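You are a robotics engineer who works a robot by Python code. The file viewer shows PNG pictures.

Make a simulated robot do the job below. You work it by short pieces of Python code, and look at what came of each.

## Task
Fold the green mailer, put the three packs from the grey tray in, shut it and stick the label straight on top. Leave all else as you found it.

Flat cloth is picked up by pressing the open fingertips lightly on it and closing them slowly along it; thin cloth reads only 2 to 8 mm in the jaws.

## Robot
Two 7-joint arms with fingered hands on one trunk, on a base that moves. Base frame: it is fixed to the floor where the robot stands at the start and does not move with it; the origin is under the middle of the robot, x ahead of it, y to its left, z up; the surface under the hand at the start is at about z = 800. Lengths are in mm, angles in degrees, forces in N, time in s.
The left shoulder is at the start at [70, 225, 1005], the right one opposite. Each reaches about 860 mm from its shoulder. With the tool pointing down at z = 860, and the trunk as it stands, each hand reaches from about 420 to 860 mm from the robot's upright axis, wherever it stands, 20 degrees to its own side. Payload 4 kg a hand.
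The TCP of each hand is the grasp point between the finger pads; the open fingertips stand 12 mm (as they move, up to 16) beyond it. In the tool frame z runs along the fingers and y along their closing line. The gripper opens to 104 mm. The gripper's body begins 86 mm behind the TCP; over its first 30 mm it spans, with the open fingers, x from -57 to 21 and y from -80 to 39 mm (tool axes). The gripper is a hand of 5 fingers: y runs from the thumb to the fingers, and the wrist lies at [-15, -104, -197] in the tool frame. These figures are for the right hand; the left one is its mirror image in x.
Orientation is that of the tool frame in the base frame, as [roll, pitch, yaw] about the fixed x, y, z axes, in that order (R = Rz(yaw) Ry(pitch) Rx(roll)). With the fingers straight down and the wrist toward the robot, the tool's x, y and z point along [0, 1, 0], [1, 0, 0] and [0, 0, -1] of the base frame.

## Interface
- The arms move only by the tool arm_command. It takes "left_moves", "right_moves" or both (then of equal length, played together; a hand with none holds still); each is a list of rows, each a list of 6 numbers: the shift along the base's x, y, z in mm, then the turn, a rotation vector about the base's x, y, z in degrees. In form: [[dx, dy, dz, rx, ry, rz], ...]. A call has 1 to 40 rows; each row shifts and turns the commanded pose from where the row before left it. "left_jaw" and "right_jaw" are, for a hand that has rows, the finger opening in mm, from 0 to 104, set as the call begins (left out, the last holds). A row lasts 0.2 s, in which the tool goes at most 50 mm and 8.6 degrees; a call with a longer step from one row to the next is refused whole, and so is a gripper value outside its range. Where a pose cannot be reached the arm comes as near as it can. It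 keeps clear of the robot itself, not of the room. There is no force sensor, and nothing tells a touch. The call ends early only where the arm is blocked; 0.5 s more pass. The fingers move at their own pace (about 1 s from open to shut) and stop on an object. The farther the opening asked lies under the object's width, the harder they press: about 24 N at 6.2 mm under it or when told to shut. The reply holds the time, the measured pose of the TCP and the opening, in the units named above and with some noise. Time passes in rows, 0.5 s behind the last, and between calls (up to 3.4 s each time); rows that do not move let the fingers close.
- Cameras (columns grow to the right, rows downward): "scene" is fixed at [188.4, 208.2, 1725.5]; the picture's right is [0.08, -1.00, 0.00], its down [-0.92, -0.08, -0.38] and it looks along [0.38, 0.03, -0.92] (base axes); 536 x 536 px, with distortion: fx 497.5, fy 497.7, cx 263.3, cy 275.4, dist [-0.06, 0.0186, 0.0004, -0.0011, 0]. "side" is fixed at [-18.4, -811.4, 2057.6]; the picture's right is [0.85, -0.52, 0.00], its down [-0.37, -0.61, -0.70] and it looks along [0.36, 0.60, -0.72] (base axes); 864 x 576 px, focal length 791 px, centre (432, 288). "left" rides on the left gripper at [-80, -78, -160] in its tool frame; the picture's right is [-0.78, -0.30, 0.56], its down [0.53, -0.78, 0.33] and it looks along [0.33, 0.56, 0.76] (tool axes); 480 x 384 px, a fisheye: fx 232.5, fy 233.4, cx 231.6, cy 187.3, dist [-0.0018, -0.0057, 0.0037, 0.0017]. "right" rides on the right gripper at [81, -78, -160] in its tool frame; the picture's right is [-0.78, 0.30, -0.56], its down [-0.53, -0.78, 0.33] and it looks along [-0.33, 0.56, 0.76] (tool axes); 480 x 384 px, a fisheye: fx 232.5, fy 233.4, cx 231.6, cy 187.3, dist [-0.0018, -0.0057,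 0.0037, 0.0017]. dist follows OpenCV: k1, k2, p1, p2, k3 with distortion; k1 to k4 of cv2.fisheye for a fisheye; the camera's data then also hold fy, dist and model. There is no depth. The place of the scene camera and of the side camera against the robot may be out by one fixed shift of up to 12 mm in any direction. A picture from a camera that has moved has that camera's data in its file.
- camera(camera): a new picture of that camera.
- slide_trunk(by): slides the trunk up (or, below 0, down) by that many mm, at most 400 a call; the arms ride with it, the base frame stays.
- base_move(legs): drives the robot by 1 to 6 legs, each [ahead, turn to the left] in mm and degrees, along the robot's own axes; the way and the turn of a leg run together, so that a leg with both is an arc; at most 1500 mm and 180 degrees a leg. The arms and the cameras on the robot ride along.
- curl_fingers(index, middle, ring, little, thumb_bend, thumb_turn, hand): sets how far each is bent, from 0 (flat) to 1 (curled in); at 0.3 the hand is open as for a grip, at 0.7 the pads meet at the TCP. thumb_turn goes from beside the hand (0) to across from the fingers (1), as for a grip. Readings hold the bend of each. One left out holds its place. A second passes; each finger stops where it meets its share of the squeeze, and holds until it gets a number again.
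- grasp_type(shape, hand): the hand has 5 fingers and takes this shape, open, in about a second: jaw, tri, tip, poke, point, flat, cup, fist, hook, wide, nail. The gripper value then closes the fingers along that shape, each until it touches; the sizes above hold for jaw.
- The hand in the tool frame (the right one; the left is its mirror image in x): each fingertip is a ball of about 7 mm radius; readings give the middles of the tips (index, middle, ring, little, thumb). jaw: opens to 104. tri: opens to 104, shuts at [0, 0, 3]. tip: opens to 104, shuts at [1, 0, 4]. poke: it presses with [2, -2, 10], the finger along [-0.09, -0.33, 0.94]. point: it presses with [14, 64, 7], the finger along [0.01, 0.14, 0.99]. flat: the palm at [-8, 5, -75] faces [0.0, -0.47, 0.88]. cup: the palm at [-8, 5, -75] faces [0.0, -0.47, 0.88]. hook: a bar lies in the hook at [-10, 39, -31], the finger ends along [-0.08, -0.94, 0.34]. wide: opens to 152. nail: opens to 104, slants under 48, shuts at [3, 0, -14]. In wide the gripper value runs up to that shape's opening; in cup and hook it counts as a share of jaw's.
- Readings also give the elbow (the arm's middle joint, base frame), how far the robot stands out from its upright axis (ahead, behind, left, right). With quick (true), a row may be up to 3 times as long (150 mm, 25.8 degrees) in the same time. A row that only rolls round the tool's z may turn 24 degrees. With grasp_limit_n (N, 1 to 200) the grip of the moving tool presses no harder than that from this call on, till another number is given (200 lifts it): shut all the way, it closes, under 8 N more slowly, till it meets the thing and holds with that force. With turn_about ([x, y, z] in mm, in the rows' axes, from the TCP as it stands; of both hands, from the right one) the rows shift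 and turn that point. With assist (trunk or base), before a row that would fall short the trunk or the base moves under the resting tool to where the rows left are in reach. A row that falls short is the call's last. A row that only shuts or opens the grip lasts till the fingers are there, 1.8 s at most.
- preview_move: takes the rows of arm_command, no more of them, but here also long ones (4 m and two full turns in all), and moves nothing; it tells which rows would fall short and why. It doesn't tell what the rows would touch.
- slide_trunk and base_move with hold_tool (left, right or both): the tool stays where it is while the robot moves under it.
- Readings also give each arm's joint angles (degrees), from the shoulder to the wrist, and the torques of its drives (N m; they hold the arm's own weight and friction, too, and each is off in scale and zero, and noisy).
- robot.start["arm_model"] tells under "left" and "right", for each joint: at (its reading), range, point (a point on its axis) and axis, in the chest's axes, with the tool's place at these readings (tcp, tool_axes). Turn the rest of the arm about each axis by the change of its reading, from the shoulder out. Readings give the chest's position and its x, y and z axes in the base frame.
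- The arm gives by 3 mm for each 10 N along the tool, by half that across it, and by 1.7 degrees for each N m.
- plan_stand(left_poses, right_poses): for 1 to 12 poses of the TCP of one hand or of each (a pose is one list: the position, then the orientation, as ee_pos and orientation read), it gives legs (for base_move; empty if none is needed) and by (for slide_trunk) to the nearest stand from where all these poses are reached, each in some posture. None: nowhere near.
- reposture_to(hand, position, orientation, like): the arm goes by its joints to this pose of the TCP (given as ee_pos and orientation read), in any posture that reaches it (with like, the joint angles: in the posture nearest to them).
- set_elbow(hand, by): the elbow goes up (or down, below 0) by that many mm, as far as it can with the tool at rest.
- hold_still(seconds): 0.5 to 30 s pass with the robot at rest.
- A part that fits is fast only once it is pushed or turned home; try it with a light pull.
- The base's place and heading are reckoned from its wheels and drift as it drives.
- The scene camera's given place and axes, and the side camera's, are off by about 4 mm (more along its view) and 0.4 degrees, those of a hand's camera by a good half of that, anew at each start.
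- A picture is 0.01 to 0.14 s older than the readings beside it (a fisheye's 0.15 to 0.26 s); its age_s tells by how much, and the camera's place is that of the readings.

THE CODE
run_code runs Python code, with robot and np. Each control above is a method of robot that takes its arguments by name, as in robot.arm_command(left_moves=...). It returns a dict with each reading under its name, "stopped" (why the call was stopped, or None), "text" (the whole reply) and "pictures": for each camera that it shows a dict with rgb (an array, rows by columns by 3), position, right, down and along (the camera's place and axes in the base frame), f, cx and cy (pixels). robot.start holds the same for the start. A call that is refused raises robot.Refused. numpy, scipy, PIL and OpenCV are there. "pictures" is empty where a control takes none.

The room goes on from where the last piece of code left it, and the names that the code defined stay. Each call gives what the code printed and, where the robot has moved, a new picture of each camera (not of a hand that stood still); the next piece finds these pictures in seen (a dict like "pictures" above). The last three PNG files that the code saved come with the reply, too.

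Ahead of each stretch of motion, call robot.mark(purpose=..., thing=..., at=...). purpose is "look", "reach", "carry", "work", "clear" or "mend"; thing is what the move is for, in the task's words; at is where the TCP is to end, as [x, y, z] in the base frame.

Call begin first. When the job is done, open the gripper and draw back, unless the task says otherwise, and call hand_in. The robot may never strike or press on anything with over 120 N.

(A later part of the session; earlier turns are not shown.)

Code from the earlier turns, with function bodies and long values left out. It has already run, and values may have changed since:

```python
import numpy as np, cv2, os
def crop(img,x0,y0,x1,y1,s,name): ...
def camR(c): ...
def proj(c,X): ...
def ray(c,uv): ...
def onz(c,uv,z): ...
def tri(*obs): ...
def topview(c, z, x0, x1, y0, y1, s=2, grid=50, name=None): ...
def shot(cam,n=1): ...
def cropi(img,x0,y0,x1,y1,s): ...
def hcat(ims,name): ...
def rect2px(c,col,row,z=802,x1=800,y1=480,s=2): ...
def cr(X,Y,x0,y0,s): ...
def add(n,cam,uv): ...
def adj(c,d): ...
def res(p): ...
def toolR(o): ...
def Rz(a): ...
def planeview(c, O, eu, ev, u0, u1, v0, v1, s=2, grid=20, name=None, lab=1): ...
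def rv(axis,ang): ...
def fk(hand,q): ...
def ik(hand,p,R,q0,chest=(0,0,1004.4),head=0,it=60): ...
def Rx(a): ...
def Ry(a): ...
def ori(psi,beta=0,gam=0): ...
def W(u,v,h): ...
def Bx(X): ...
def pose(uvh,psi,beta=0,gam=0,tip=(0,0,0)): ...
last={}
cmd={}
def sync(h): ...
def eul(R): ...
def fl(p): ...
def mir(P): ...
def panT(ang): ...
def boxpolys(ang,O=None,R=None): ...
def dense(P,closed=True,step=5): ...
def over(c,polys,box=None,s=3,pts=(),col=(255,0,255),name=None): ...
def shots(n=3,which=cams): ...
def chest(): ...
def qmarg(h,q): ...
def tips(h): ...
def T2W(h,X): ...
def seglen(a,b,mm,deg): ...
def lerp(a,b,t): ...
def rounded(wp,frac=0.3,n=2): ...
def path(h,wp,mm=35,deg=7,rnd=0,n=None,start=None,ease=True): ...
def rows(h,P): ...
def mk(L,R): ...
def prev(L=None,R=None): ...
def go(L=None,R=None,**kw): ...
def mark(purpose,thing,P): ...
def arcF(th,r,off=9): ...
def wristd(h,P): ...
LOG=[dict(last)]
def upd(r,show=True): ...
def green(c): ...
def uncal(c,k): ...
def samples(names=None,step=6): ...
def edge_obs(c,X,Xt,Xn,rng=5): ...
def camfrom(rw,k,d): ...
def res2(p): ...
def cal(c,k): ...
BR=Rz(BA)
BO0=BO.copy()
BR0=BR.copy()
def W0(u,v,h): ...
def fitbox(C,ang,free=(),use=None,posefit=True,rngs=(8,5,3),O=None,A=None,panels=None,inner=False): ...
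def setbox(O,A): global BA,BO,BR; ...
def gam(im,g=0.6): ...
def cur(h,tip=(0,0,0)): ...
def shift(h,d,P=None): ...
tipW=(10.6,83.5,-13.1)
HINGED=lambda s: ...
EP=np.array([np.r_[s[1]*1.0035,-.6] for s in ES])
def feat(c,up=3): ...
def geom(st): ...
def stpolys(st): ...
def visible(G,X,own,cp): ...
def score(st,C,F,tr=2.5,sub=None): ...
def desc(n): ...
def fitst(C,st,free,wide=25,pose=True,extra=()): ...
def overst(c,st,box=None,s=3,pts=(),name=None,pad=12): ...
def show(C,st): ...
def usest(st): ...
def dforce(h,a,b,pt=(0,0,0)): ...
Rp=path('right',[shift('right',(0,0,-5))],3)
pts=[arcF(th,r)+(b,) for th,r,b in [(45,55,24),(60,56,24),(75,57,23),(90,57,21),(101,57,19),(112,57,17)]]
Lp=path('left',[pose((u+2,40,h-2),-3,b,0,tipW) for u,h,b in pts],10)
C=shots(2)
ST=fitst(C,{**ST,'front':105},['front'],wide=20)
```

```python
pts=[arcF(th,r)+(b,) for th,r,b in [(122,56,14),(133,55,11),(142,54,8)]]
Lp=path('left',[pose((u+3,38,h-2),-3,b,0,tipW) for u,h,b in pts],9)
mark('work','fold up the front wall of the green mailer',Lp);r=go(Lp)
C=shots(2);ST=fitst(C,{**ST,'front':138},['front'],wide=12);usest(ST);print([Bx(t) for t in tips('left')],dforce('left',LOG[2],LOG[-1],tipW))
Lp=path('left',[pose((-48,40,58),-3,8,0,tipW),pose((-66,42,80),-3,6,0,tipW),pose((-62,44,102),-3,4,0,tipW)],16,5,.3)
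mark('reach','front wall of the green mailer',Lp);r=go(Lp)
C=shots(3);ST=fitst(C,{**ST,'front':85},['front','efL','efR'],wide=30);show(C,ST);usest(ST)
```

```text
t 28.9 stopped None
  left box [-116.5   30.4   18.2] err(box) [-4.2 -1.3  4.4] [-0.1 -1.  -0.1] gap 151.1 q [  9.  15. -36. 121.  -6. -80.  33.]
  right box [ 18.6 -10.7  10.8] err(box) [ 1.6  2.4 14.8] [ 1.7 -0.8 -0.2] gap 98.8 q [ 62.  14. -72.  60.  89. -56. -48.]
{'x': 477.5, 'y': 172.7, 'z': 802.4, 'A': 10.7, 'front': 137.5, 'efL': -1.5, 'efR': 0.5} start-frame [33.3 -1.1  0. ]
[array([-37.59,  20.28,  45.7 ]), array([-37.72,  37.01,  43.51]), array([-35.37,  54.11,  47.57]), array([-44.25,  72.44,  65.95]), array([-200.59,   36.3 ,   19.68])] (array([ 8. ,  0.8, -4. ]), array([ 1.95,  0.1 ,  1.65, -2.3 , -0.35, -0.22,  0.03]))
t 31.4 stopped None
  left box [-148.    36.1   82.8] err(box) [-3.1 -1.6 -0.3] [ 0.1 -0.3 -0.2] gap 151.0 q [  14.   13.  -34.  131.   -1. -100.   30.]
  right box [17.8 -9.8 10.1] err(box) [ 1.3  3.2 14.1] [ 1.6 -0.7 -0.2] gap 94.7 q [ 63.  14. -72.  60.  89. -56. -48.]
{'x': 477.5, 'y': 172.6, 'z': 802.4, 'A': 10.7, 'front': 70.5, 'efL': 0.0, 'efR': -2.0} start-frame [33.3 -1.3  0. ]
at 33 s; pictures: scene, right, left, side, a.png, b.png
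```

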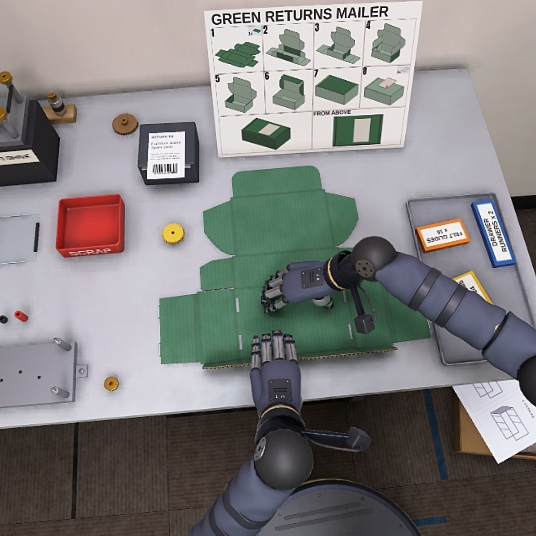

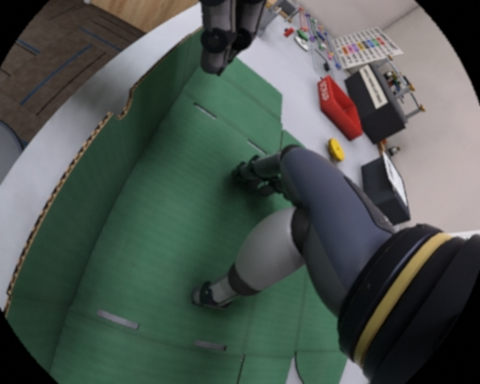

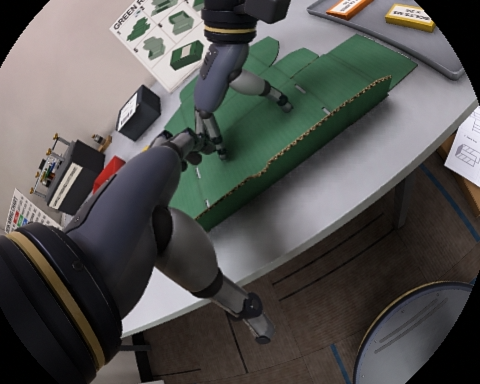

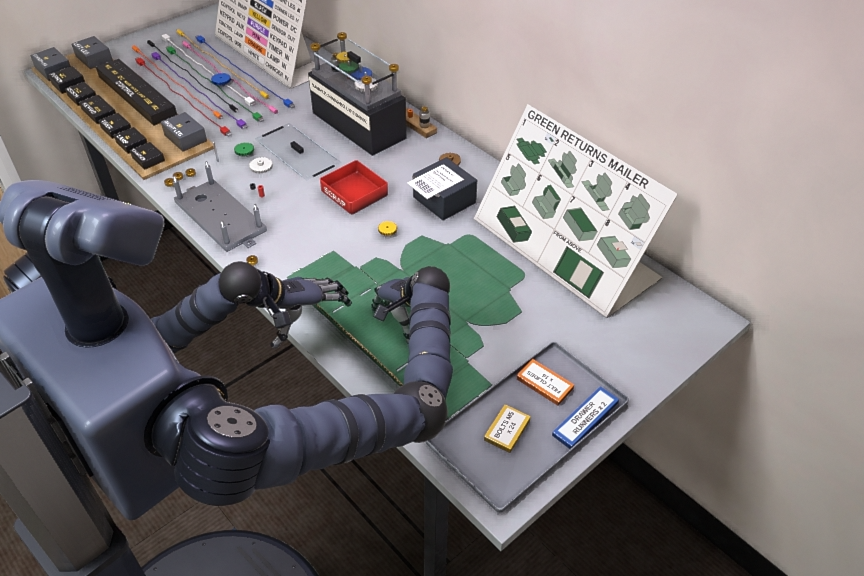

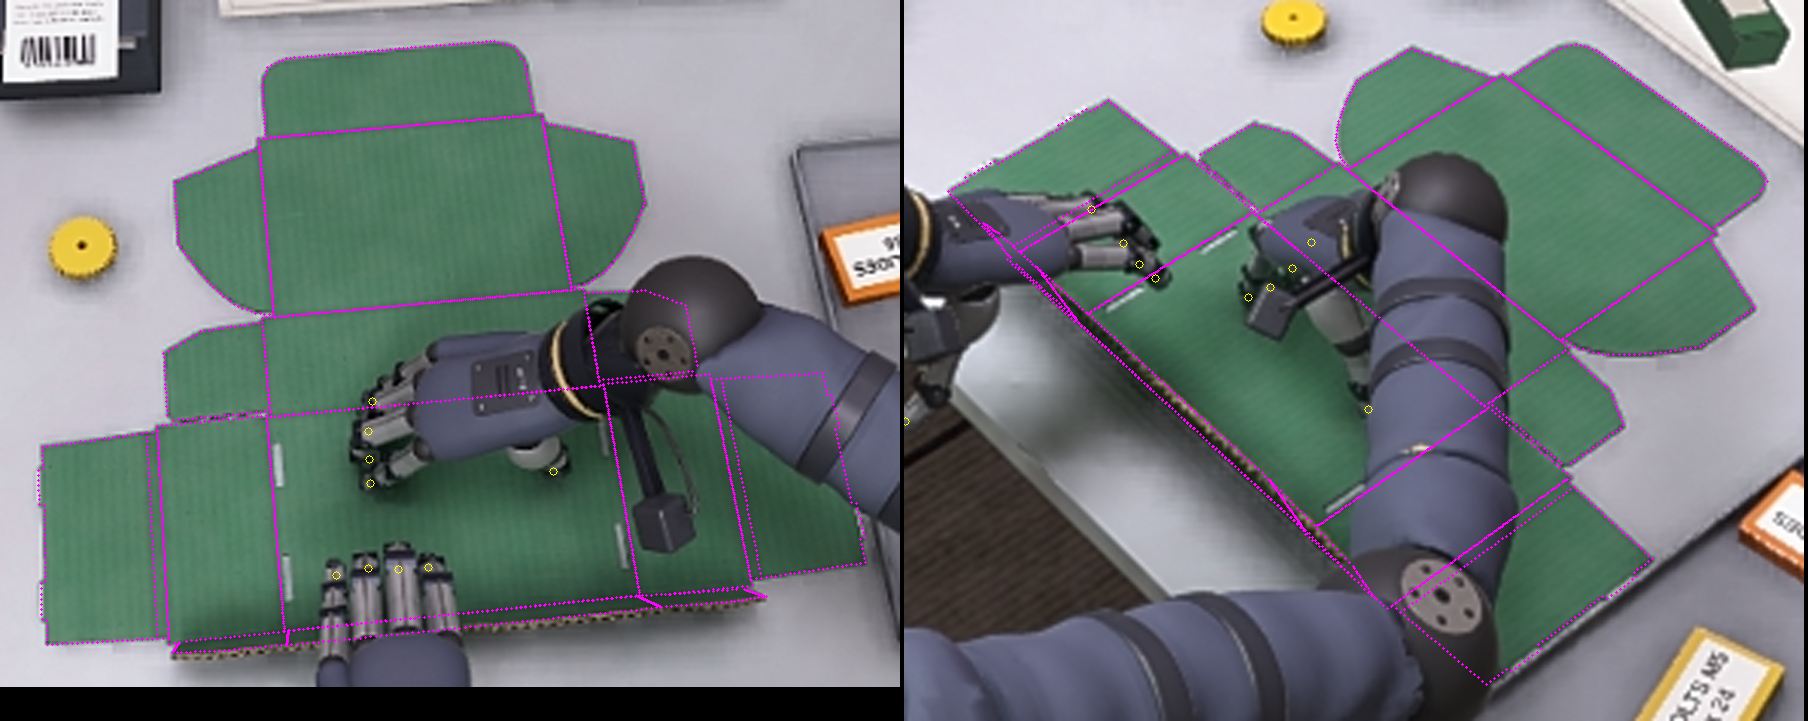

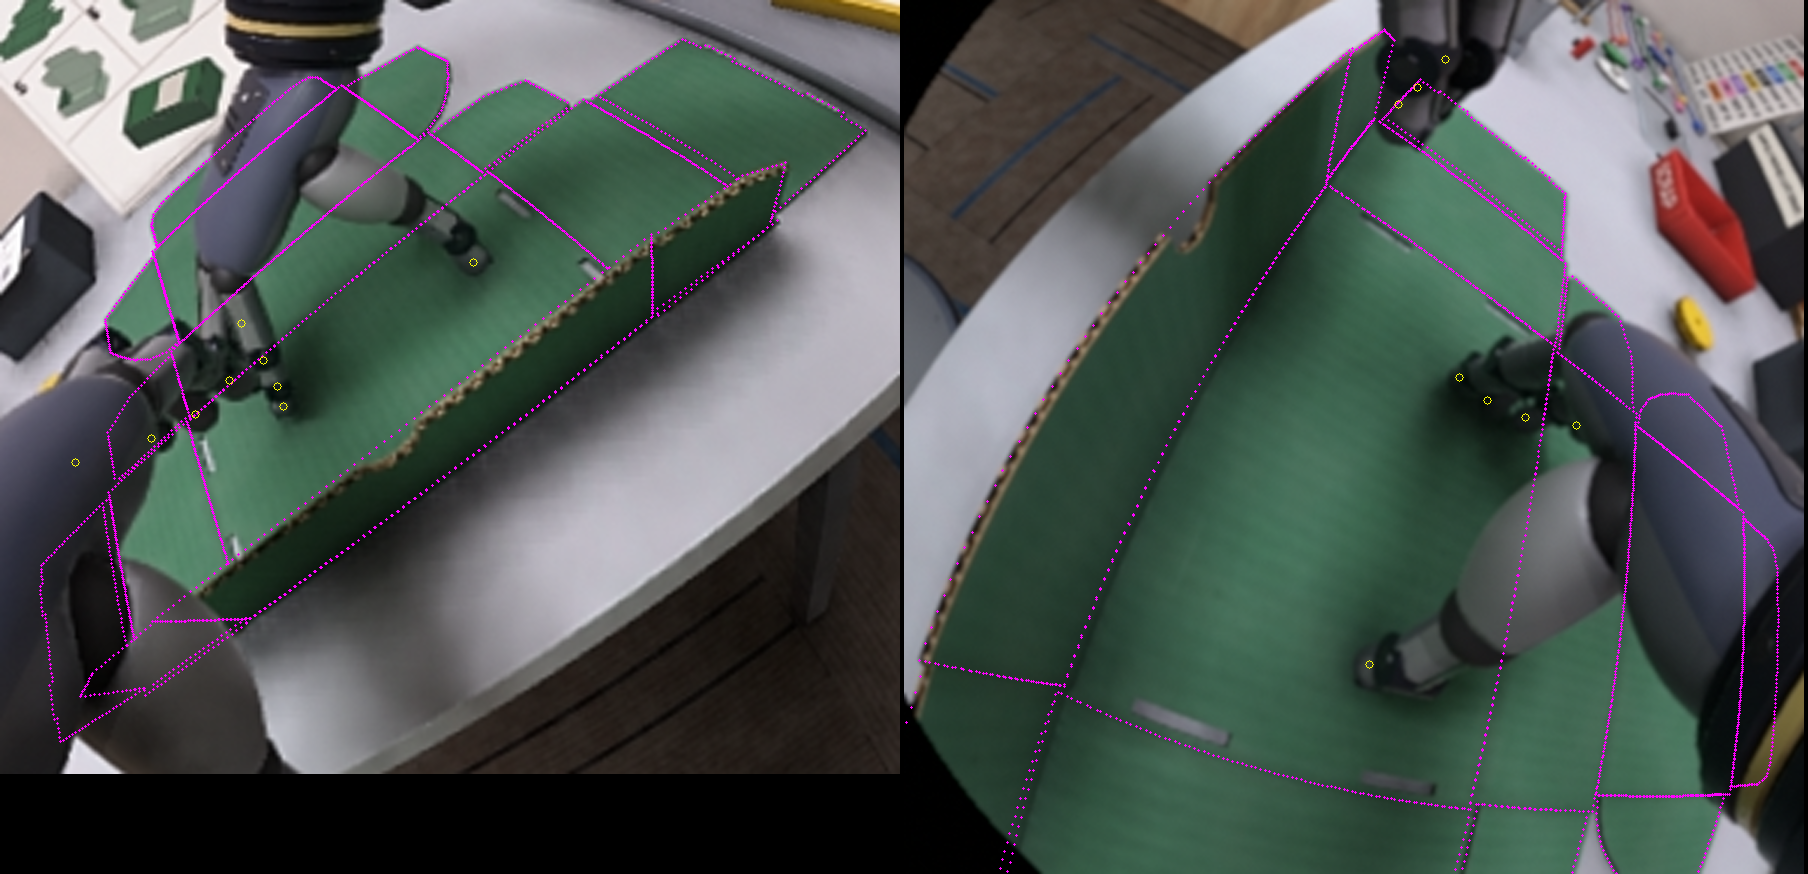

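```python
wp=[pose((-98,42,96),-3,10,0,tipW),pose((-122,40,72),-3,16,0,tipW),pose((-112,38,52),-3,19,0,tipW)]
L1=path('left',wp,22,5,.3)
pts=[arcF(th,r)+(b,) for th,r,b in [(75,57,19),(90,57,19),(105,57,17),(122,56,14),(138,55,10),(150,54,7),(158,54,5)]]
L2=path('left',[pose((u+3,38,h-2),-3,b,0,tipW) for u,h,b in pts],15,start=L1[-1])
mark('work','crease the front wall of the green mailer',L2);r=go(L1+L2)
C=shots(2);ST=fitst(C,{**ST,'front':148},['front'],wide=16);usest(ST);print([Bx(t) for t in tips('left')],dforce('left',LOG[2],LOG[-1],tipW))
```

```text
t 36.0 stopped None
  left box [-108.6   31.4   14.8] err(box) [-4.8 -0.3  8.5] [-0.1 -2.9  0.2] gap 151.1 q [ 12.  16. -38. 119.  -5. -80.  35.]
  right box [ 17.  -10.1  10.7] err(box) [ 0.5  2.7 14.7] [ 1.6 -0.9 -0.4] gap 95.9 q [ 62.  14. -72.  60.  89. -56. -48.]
{'x': 478.9, 'y': 173.2, 'z': 802.4, 'A': 10.3, 'front': 137.0, 'efL': 0.0, 'efR': -2.0} start-frame [34.8 -1.   0. ]
[array([-31.88,  20.75,  39.23]), array([-36.14,  38.74,  36.72]), array([-29.82,  54.2 ,  42.35]), array([-37.33,  72.82,  61.2 ]), array([-193.96,   34.35,   17.89])] (array([ 21.3,   0.5, -15.5]), array([ 1.49,  0.75,  2.75, -7.88, -0.18, -0.72, -0.01]))
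at 37 s; pictures: scene, left, side
```

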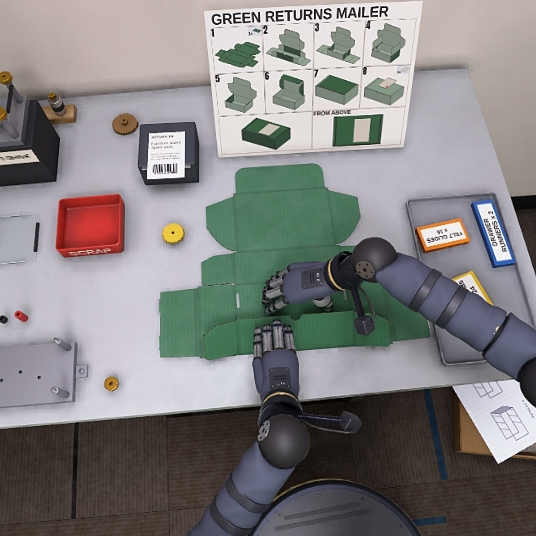

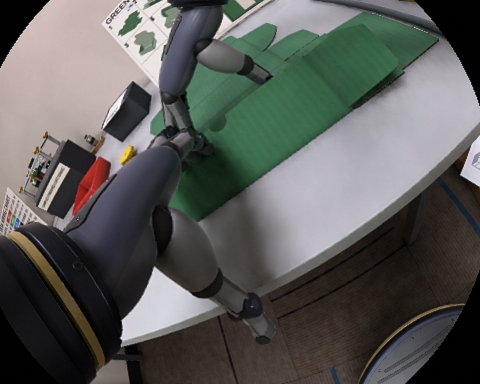

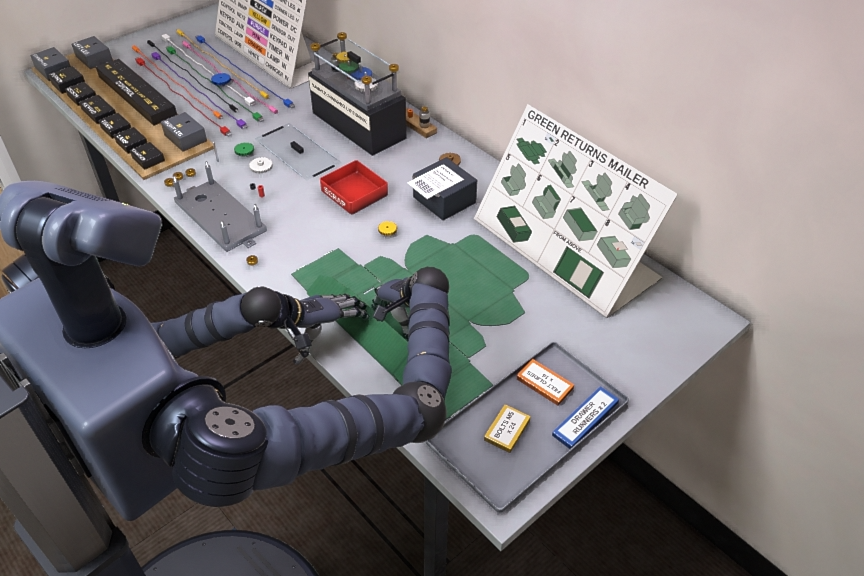

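```python
def posefit(C,st,R=16):
    F={k:feat(c) for k,c in C.items() if k in('scene','side')};CC={k:C[k] for k in F};best=(1e9,None)
    for du in np.arange(-R,R+1,4):
        for dv in np.arange(-R/2,R/2+1,4):
            for da in (-3,-1.5,0,1.5,3):
                d=Rz(st['A'])@np.array([du,dv,0]);s={**st,'x':st['x']+d[0],'y':st['y']+d[1],'A':st['A']+da};sc=score(s,CC,F,3,np.arange(0,len(EP),3))
                if sc<best[0]: best=(sc,s)
    return best[1]
ST=fitst(C,posefit(C,ST),['front'],wide=20);usest(ST);print([Bx(t) for t in tips('left')],cur('left',tipW))
show(C,ST)
```

```text
{'x': 478.9, 'y': 173.3, 'z': 802.4, 'A': 10.3, 'front': 127.5, 'efL': 0.0, 'efR': -2.0} start-frame [34.9 -0.9  0. ]
[array([-31.97,  20.65,  39.23]), array([-36.24,  38.64,  36.72]), array([-29.92,  54.09,  42.35]), array([-37.43,  72.72,  61.2 ]), array([-194.06,   34.22,   17.89])] [-23.1   37.35  26.57]
at 37 s; pictures: a.png, b.png
```

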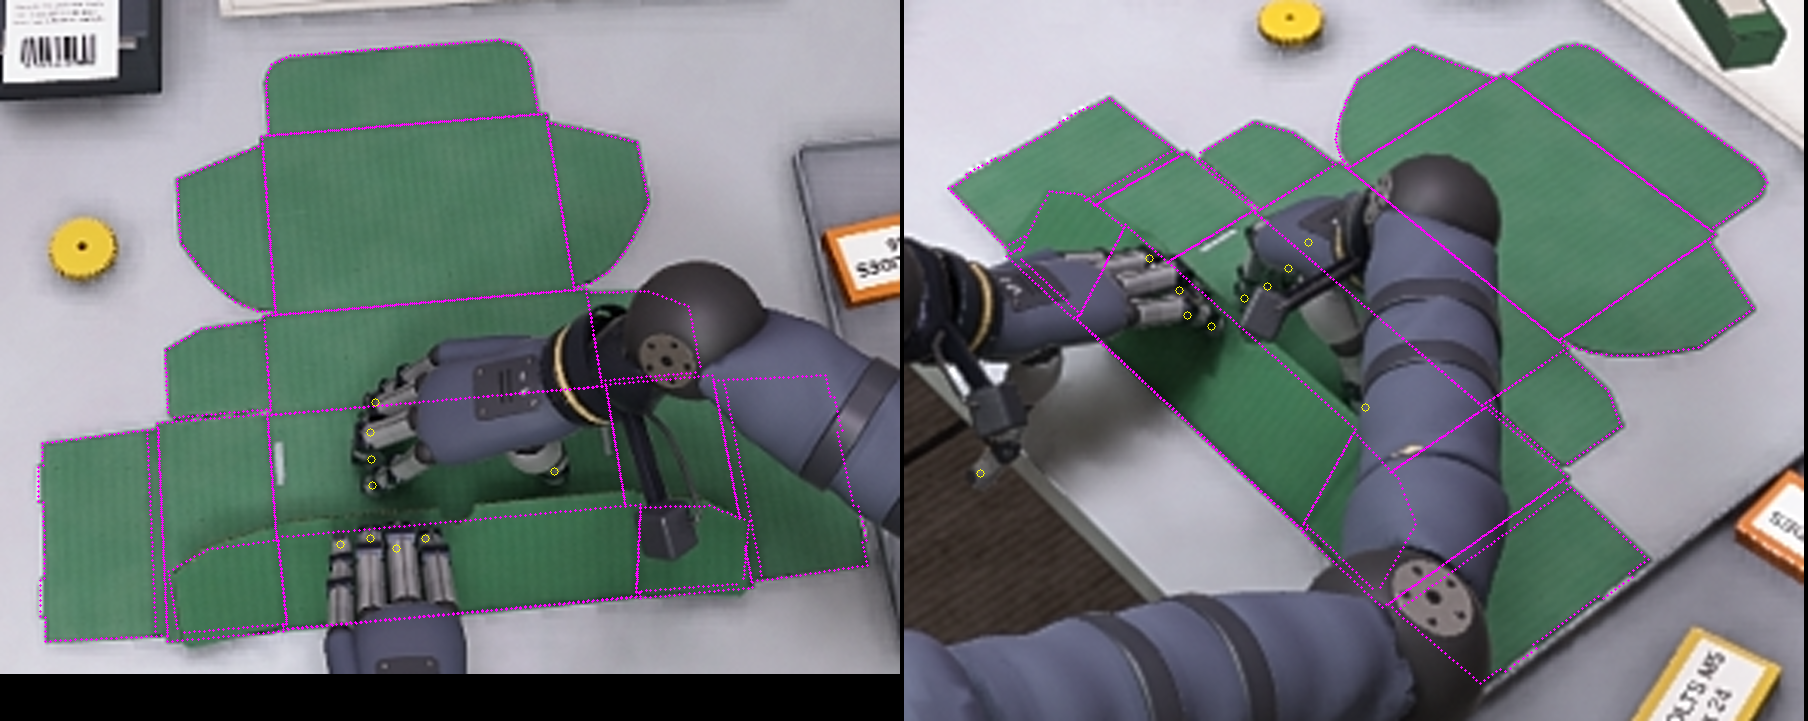

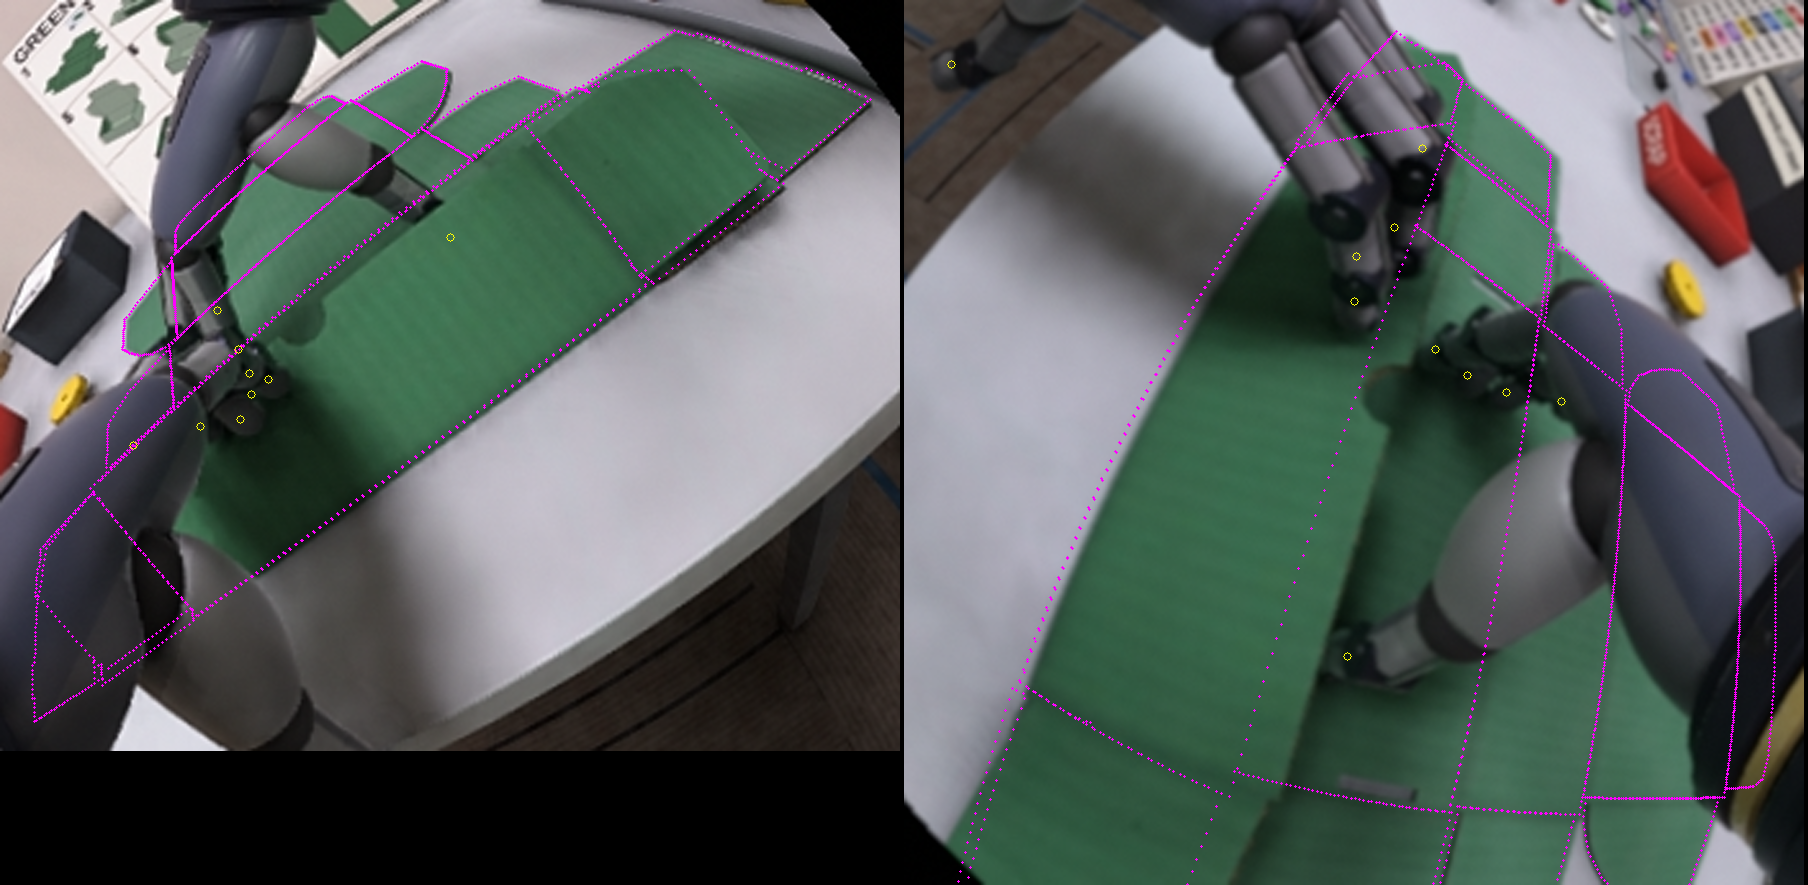

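```python
Lp=path('left',[shift('left',(-6,0,8))],5)
mark('work','crease the front wall of the green mailer',Lp);r=go(Lp);upd(robot.hold_still(seconds=4),False)
print([Bx(t) for t in tips('left')],dforce('left',LOG[2],LOG[-1],tipW))
Lp=path('left',[pose((-48,40,58),-3,6,0,tipW),pose((-62,42,80),-3,5,0,tipW),pose((-56,44,102),-3,4,0,tipW)],16,5,.3)
mark('reach','front wall of the green mailer',Lp);r=go(Lp)
C=shots(3);ST=fitst(C,{**ST,'front':80},['front'],wide=30);show(C,ST);usest(ST)
```

```text
t 38.2 stopped None
  left box [-113.    29.8   15.4] err(box) [-1.5 -0.6  1.1] [-0.1 -1.1  0.1] gap 151.1 q [ 12.  16. -37. 119.  -3. -83.  34.]
  right box [ 16.7 -10.9  10. ] err(box) [ 1.7  2.3 14. ] [ 1.5 -0.8 -0.5] gap 94.2 q [ 63.  14. -72.  61.  89. -56. -47.]
[array([-31.75,  19.61,  38.71]), array([-31.45,  36.71,  39.29]), array([-32.  ,  52.95,  40.9 ]), array([-38.85,  71.54,  60.02]), array([-196.89,   33.72,   21.53])] (array([ 5.2,  1.7, -4.5]), array([ 1.7 ,  0.25,  1.75, -2.62, -0.05, -0.88,  0.  ]))
t 44.1 stopped None
  left box [-140.8   38.3   82.1] err(box) [-1.9  0.6 -1. ] [-0.  -0.4 -0.1] gap 151.1 q [ 16.  15. -35. 130.   2. -98.  32.]
  right box [ 15.5 -12.9  10.3] err(box) [ 0.5  0.3 14.3] [ 1.1 -0.6 -0.6] gap 95.5 q [ 63.  14. -73.  61.  89. -56. -47.]
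{'x': 483.9, 'y': 174.1, 'z': 802.4, 'A': 9.4, 'front': 81.0, 'efL': 0.0, 'efR': -2.0} start-frame [39.8 -1.5  0. ]
at 45 s; pictures: scene, left, side, a.png, b.png
```

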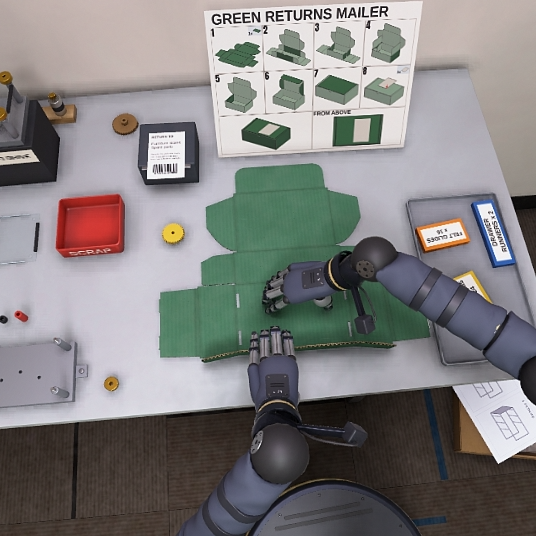

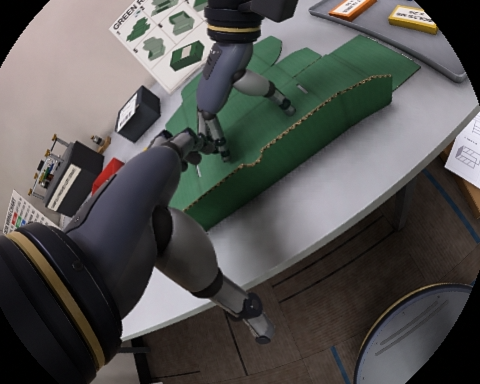

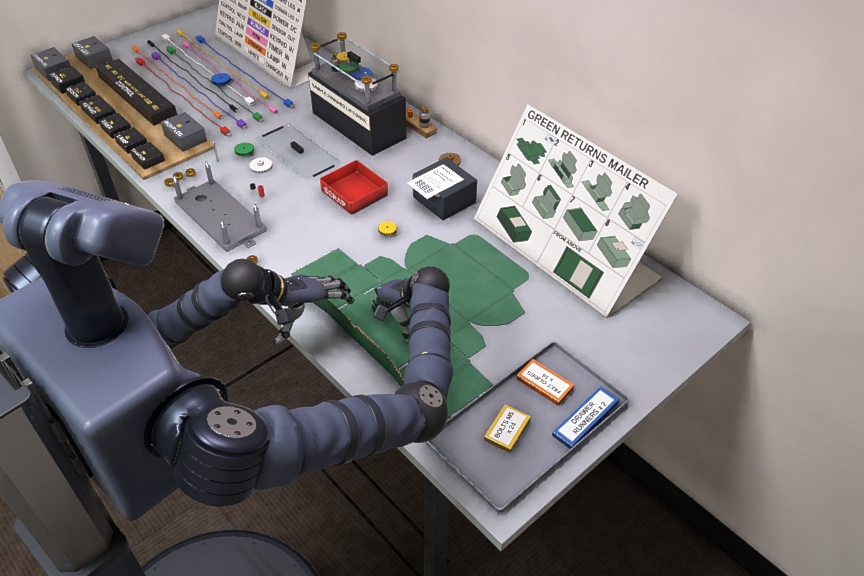

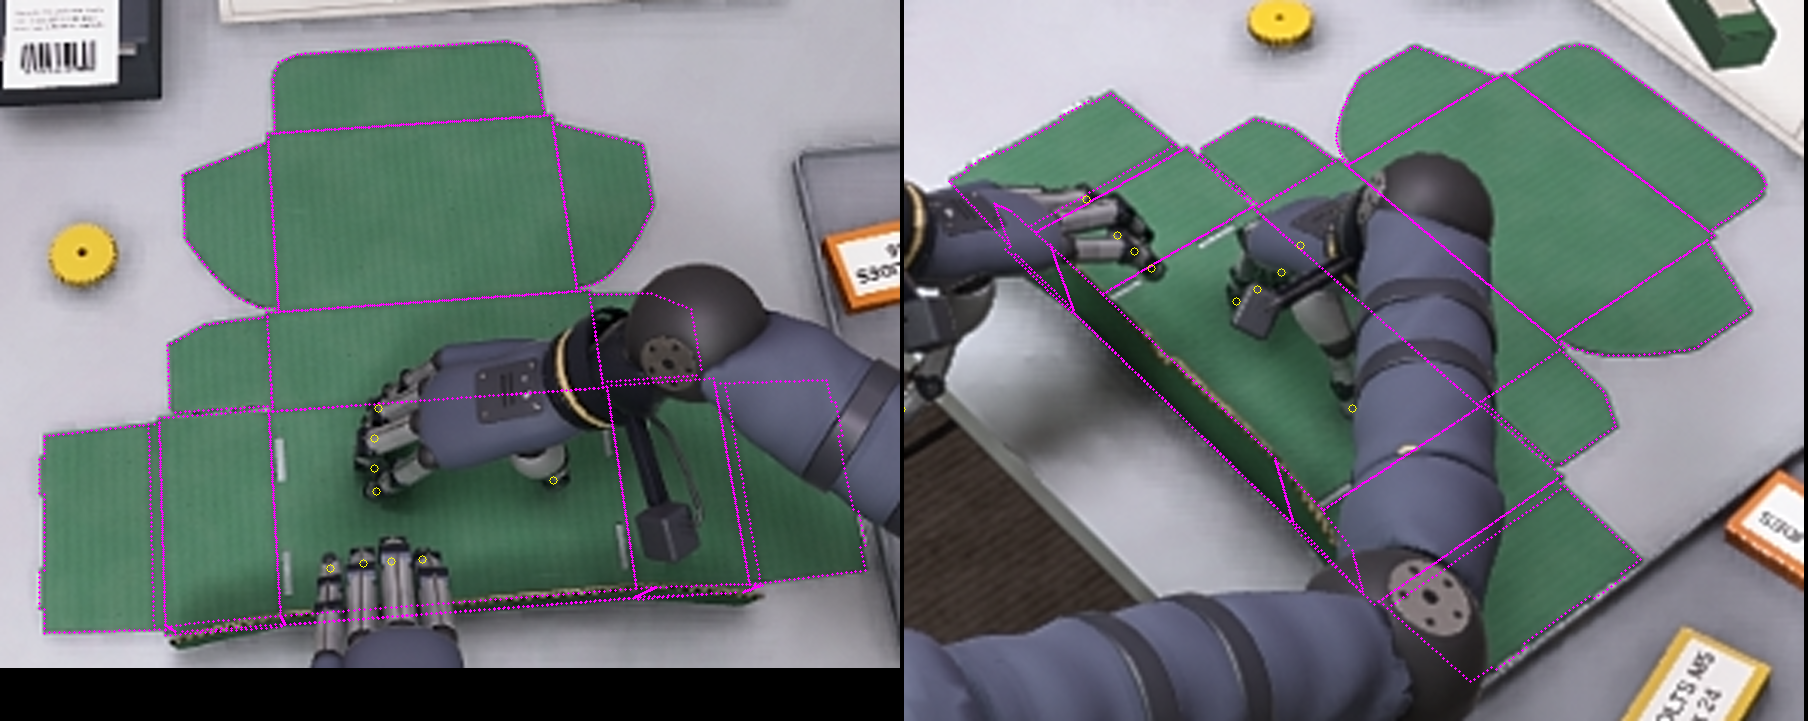

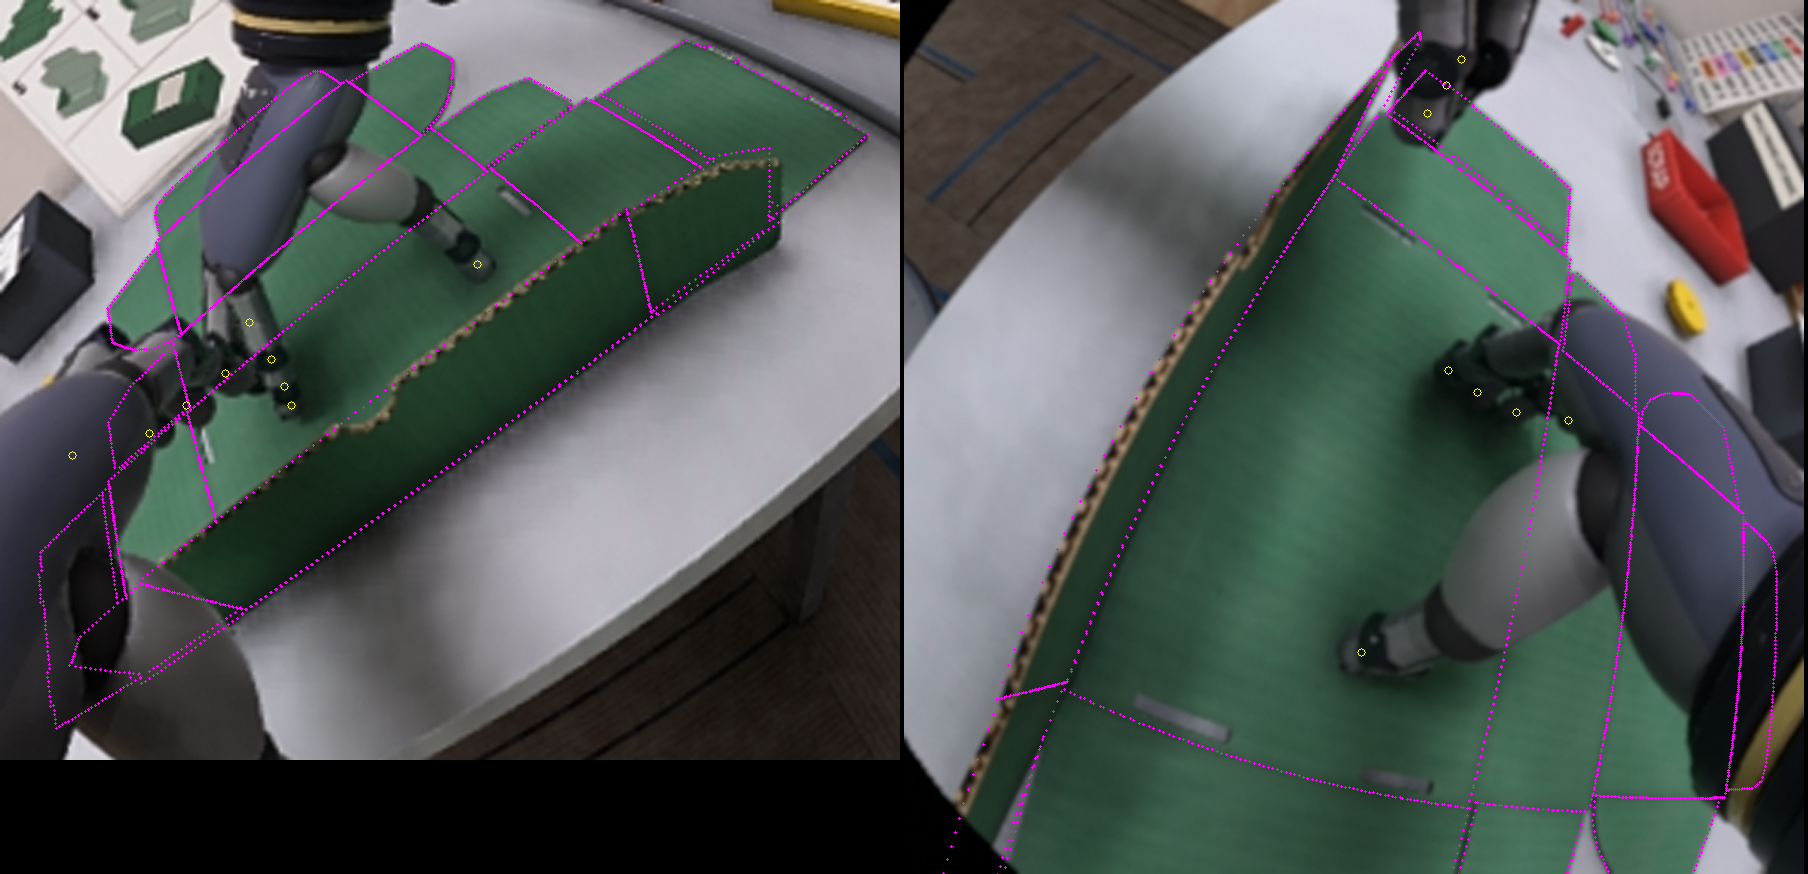

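```python
print('brass',(onz(C['scene'],(111,383),815)-BO0)@BR0)
Lp=path('left',[pose((-100,30,78),0,7),pose((-79,26,55),0,9),pose((-77.5,26,36),0,9)],22,5,.3)
Rp=path('right',[shift('right',(0,0,45)),pose((30,-90,85),85),pose((85,-270,75),80)],36,7,.35)
Lp=[cmd['left']]*3+Lp
print(len(Lp),len(Rp));r=prev(Lp,Rp)
if 'short' not in r['text']:
    mark('reach','front wall of the green mailer',Lp);r=go(Lp,Rp,left_jaw=60)
    robot.mark(purpose='reach',thing='back wall of the green mailer',at=fl(cmd['right'][0]))
    r=upd(robot.grasp_type(shape='flat',hand='right'),False);print(r['right_fingertips'],r['right_bend'],r['left_fingertips'])
    C=shots(3);ST=fitst(C,ST,['front','efL','efR'],wide=10);usest(ST)
    R=toolR(last['right_orientation'])
    hcat([planeview(C['right'],T2W('right',[8,0,0]),-R[:,2],-R[:,1],-30,130,-130,80,4,20),over(C['scene'],{},[330,170,480,320],4.5,tips('right'))],'a.png')
```

```text
brass [-34.39 354.97  12.58]
9 10
PREVIEW: every row is in reach
left fingertips at the last pose, as now bent (base frame): [[481.0, 193.0, 865.0], [478.0, 210.0, 865.0], [475.0, 226.0, 868.0], [463.0, 243.0, 887.0], [318.0, 173.0, 839.0]]
right fingertips at the last pose, as now bent (base frame): [[606.0, -20.0, 875.0], [623.0, -20.0, 874.0], [640.0, -20.0, 878.0], [655.0, -22.0, 897.0], [610.0, -134.0, 876.0]]
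t 50.7 stopped None
  left box [-79.2  26.6  35.6] err(box) [-1.7  0.6 -0.4] [ 0.   0.1 -0.5] gap 60.2 q [ 17.  13. -37. 116.  -4. -82.  34.]
  right box [  84.8 -271.    74.6] err(box) [-0.2 -1.  -0.4] [-0.1 -0.2  0.2] gap 98.6 q [ 67.  37. -62.  55. 100. -72. -66.]
[[12.3, 95.7, -23.9], [-10.9, 103.5, -16.3], [-32.0, 94.8, -21.7], [-53.5, 70.6, -30.0], [47.5, 52.6, -45.4]] [0.0, 0.03, 0.03, 0.07, 0.33, 0.12] [[-5.5, 36.2, 3.9], [11.5, 36.8, 3.9], [27.0, 37.6, 0.3], [41.5, 40.1, -12.0], [0.6, -37.6, 3.1]]
{'x': 484.1, 'y': 174.0, 'z': 802.4, 'A': 9.4, 'front': 81.0, 'efL': -8.5, 'efR': -7.5} start-frame [40.  -1.6  0. ]
at 52 s; pictures: scene, right, left, side, a.png
```

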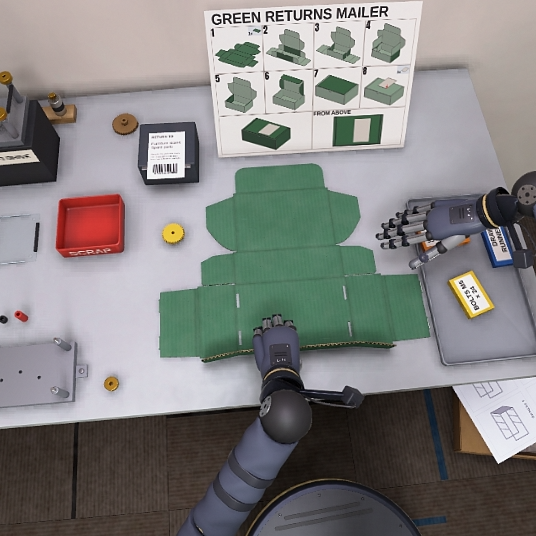

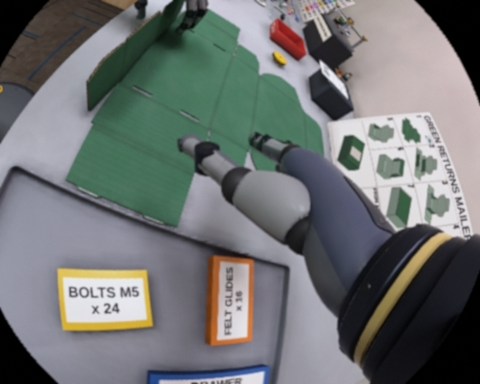

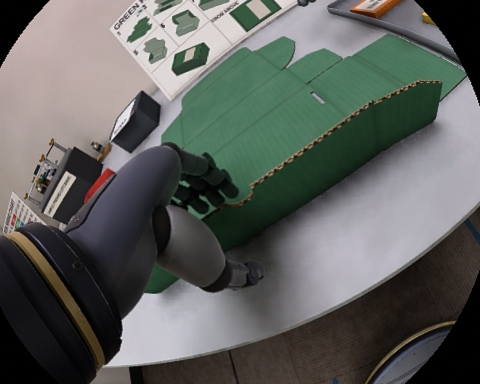

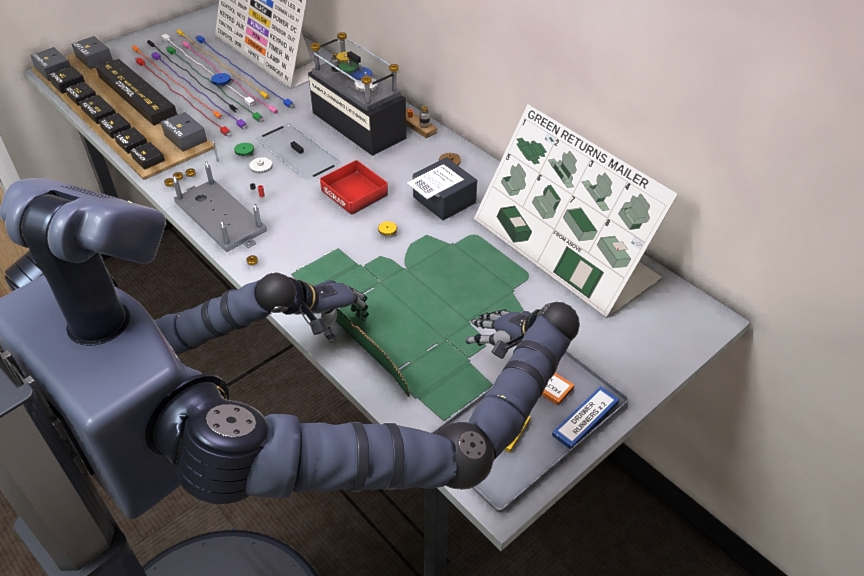

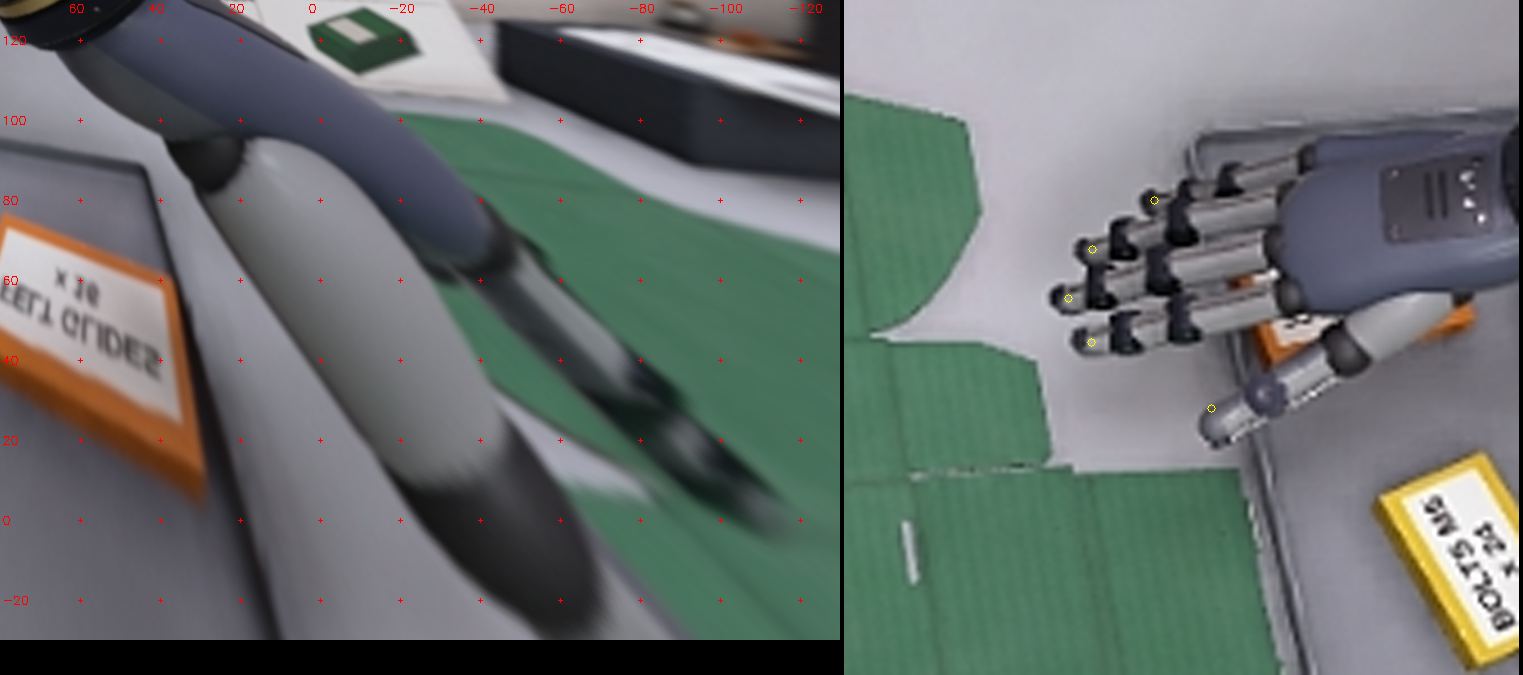

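```python
r=upd(robot.curl_fingers(hand='right',thumb_bend=0.95,thumb_turn=0.35),False);print(r['right_fingertips'],r['right_bend'])
Lp=[cmd['left']];mark('work','lift the green mailer by its front wall',Lp)
r=go(Lp,left_jaw=0);print(last['left_fingertips'])
Lp=path('left',[shift('left',(-8,6,25)),shift('left',(-45,20,68))],20,rnd=.3)
mark('work','lift the green mailer by its front wall',Lp);r=go(Lp);print(last['left_fingertips'],last['right_fingertips'])
C=shots(3)
R=toolR(last['right_orientation'])
hcat([cropi(C['right']['rgb'],20,0,360,300,3.3),cropi(C['scene']['rgb'],330,170,480,320,4.5)],'c.png')
```

```text
[[12.2, 96.6, -25.0], [-10.3, 105.3, -19.8], [-32.8, 97.9, -23.9], [-55.0, 75.0, -36.9], [47.9, 38.7, -47.2]] [0.0, 0.0, 0.0, 0.0, 0.93, 0.07]
t 55.4 stopped None
  left box [-79.3  26.5  35.5] err(box) [-1.7  0.3 -0.5] [ 0.1  0.2 -0.4] gap 0.0 q [ 17.  13. -37. 116.  -4. -82.  34.]
  right box [  84.5 -270.9   74.3] err(box) [-0.1 -1.  -0.7] [-0.1 -0.1  0.2] gap 55.5 q [ 66.  37. -62.  55. 100. -72. -66.]
[[-7.1, 5.7, 4.2], [11.2, 4.5, 2.7], [27.7, 4.4, 1.3], [42.6, 2.8, -11.9], [0.2, -8.4, 3.3]]
t 57.0 stopped None
  left box [-125.1   46.9  102.6] err(box) [-2.4  0.7 -1.4] [ 0.1  0.1 -0.4] gap 0.0 q [ 18.  16. -34. 131.   0. -97.  33.]
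  right box [  84.4 -270.9   74.5] err(box) [-0.2 -1.  -0.5] [-0.1 -0.1  0.2] gap 55.4 q [ 67.  37. -62.  56. 100. -73. -65.]
[[-7.3, 6.0, 3.9], [11.2, 4.5, 2.7], [26.8, 2.1, -0.1], [42.6, 2.8, -11.9], [-1.7, -6.4, 1.6]] [[11.9, 96.8, -26.0], [-10.3, 105.3, -19.8], [-32.8, 97.9, -23.9], [-55.0, 75.0, -36.9], [40.8, 34.8, -38.0]]
at 57 s; pictures: scene, right, left, side, c.png
```

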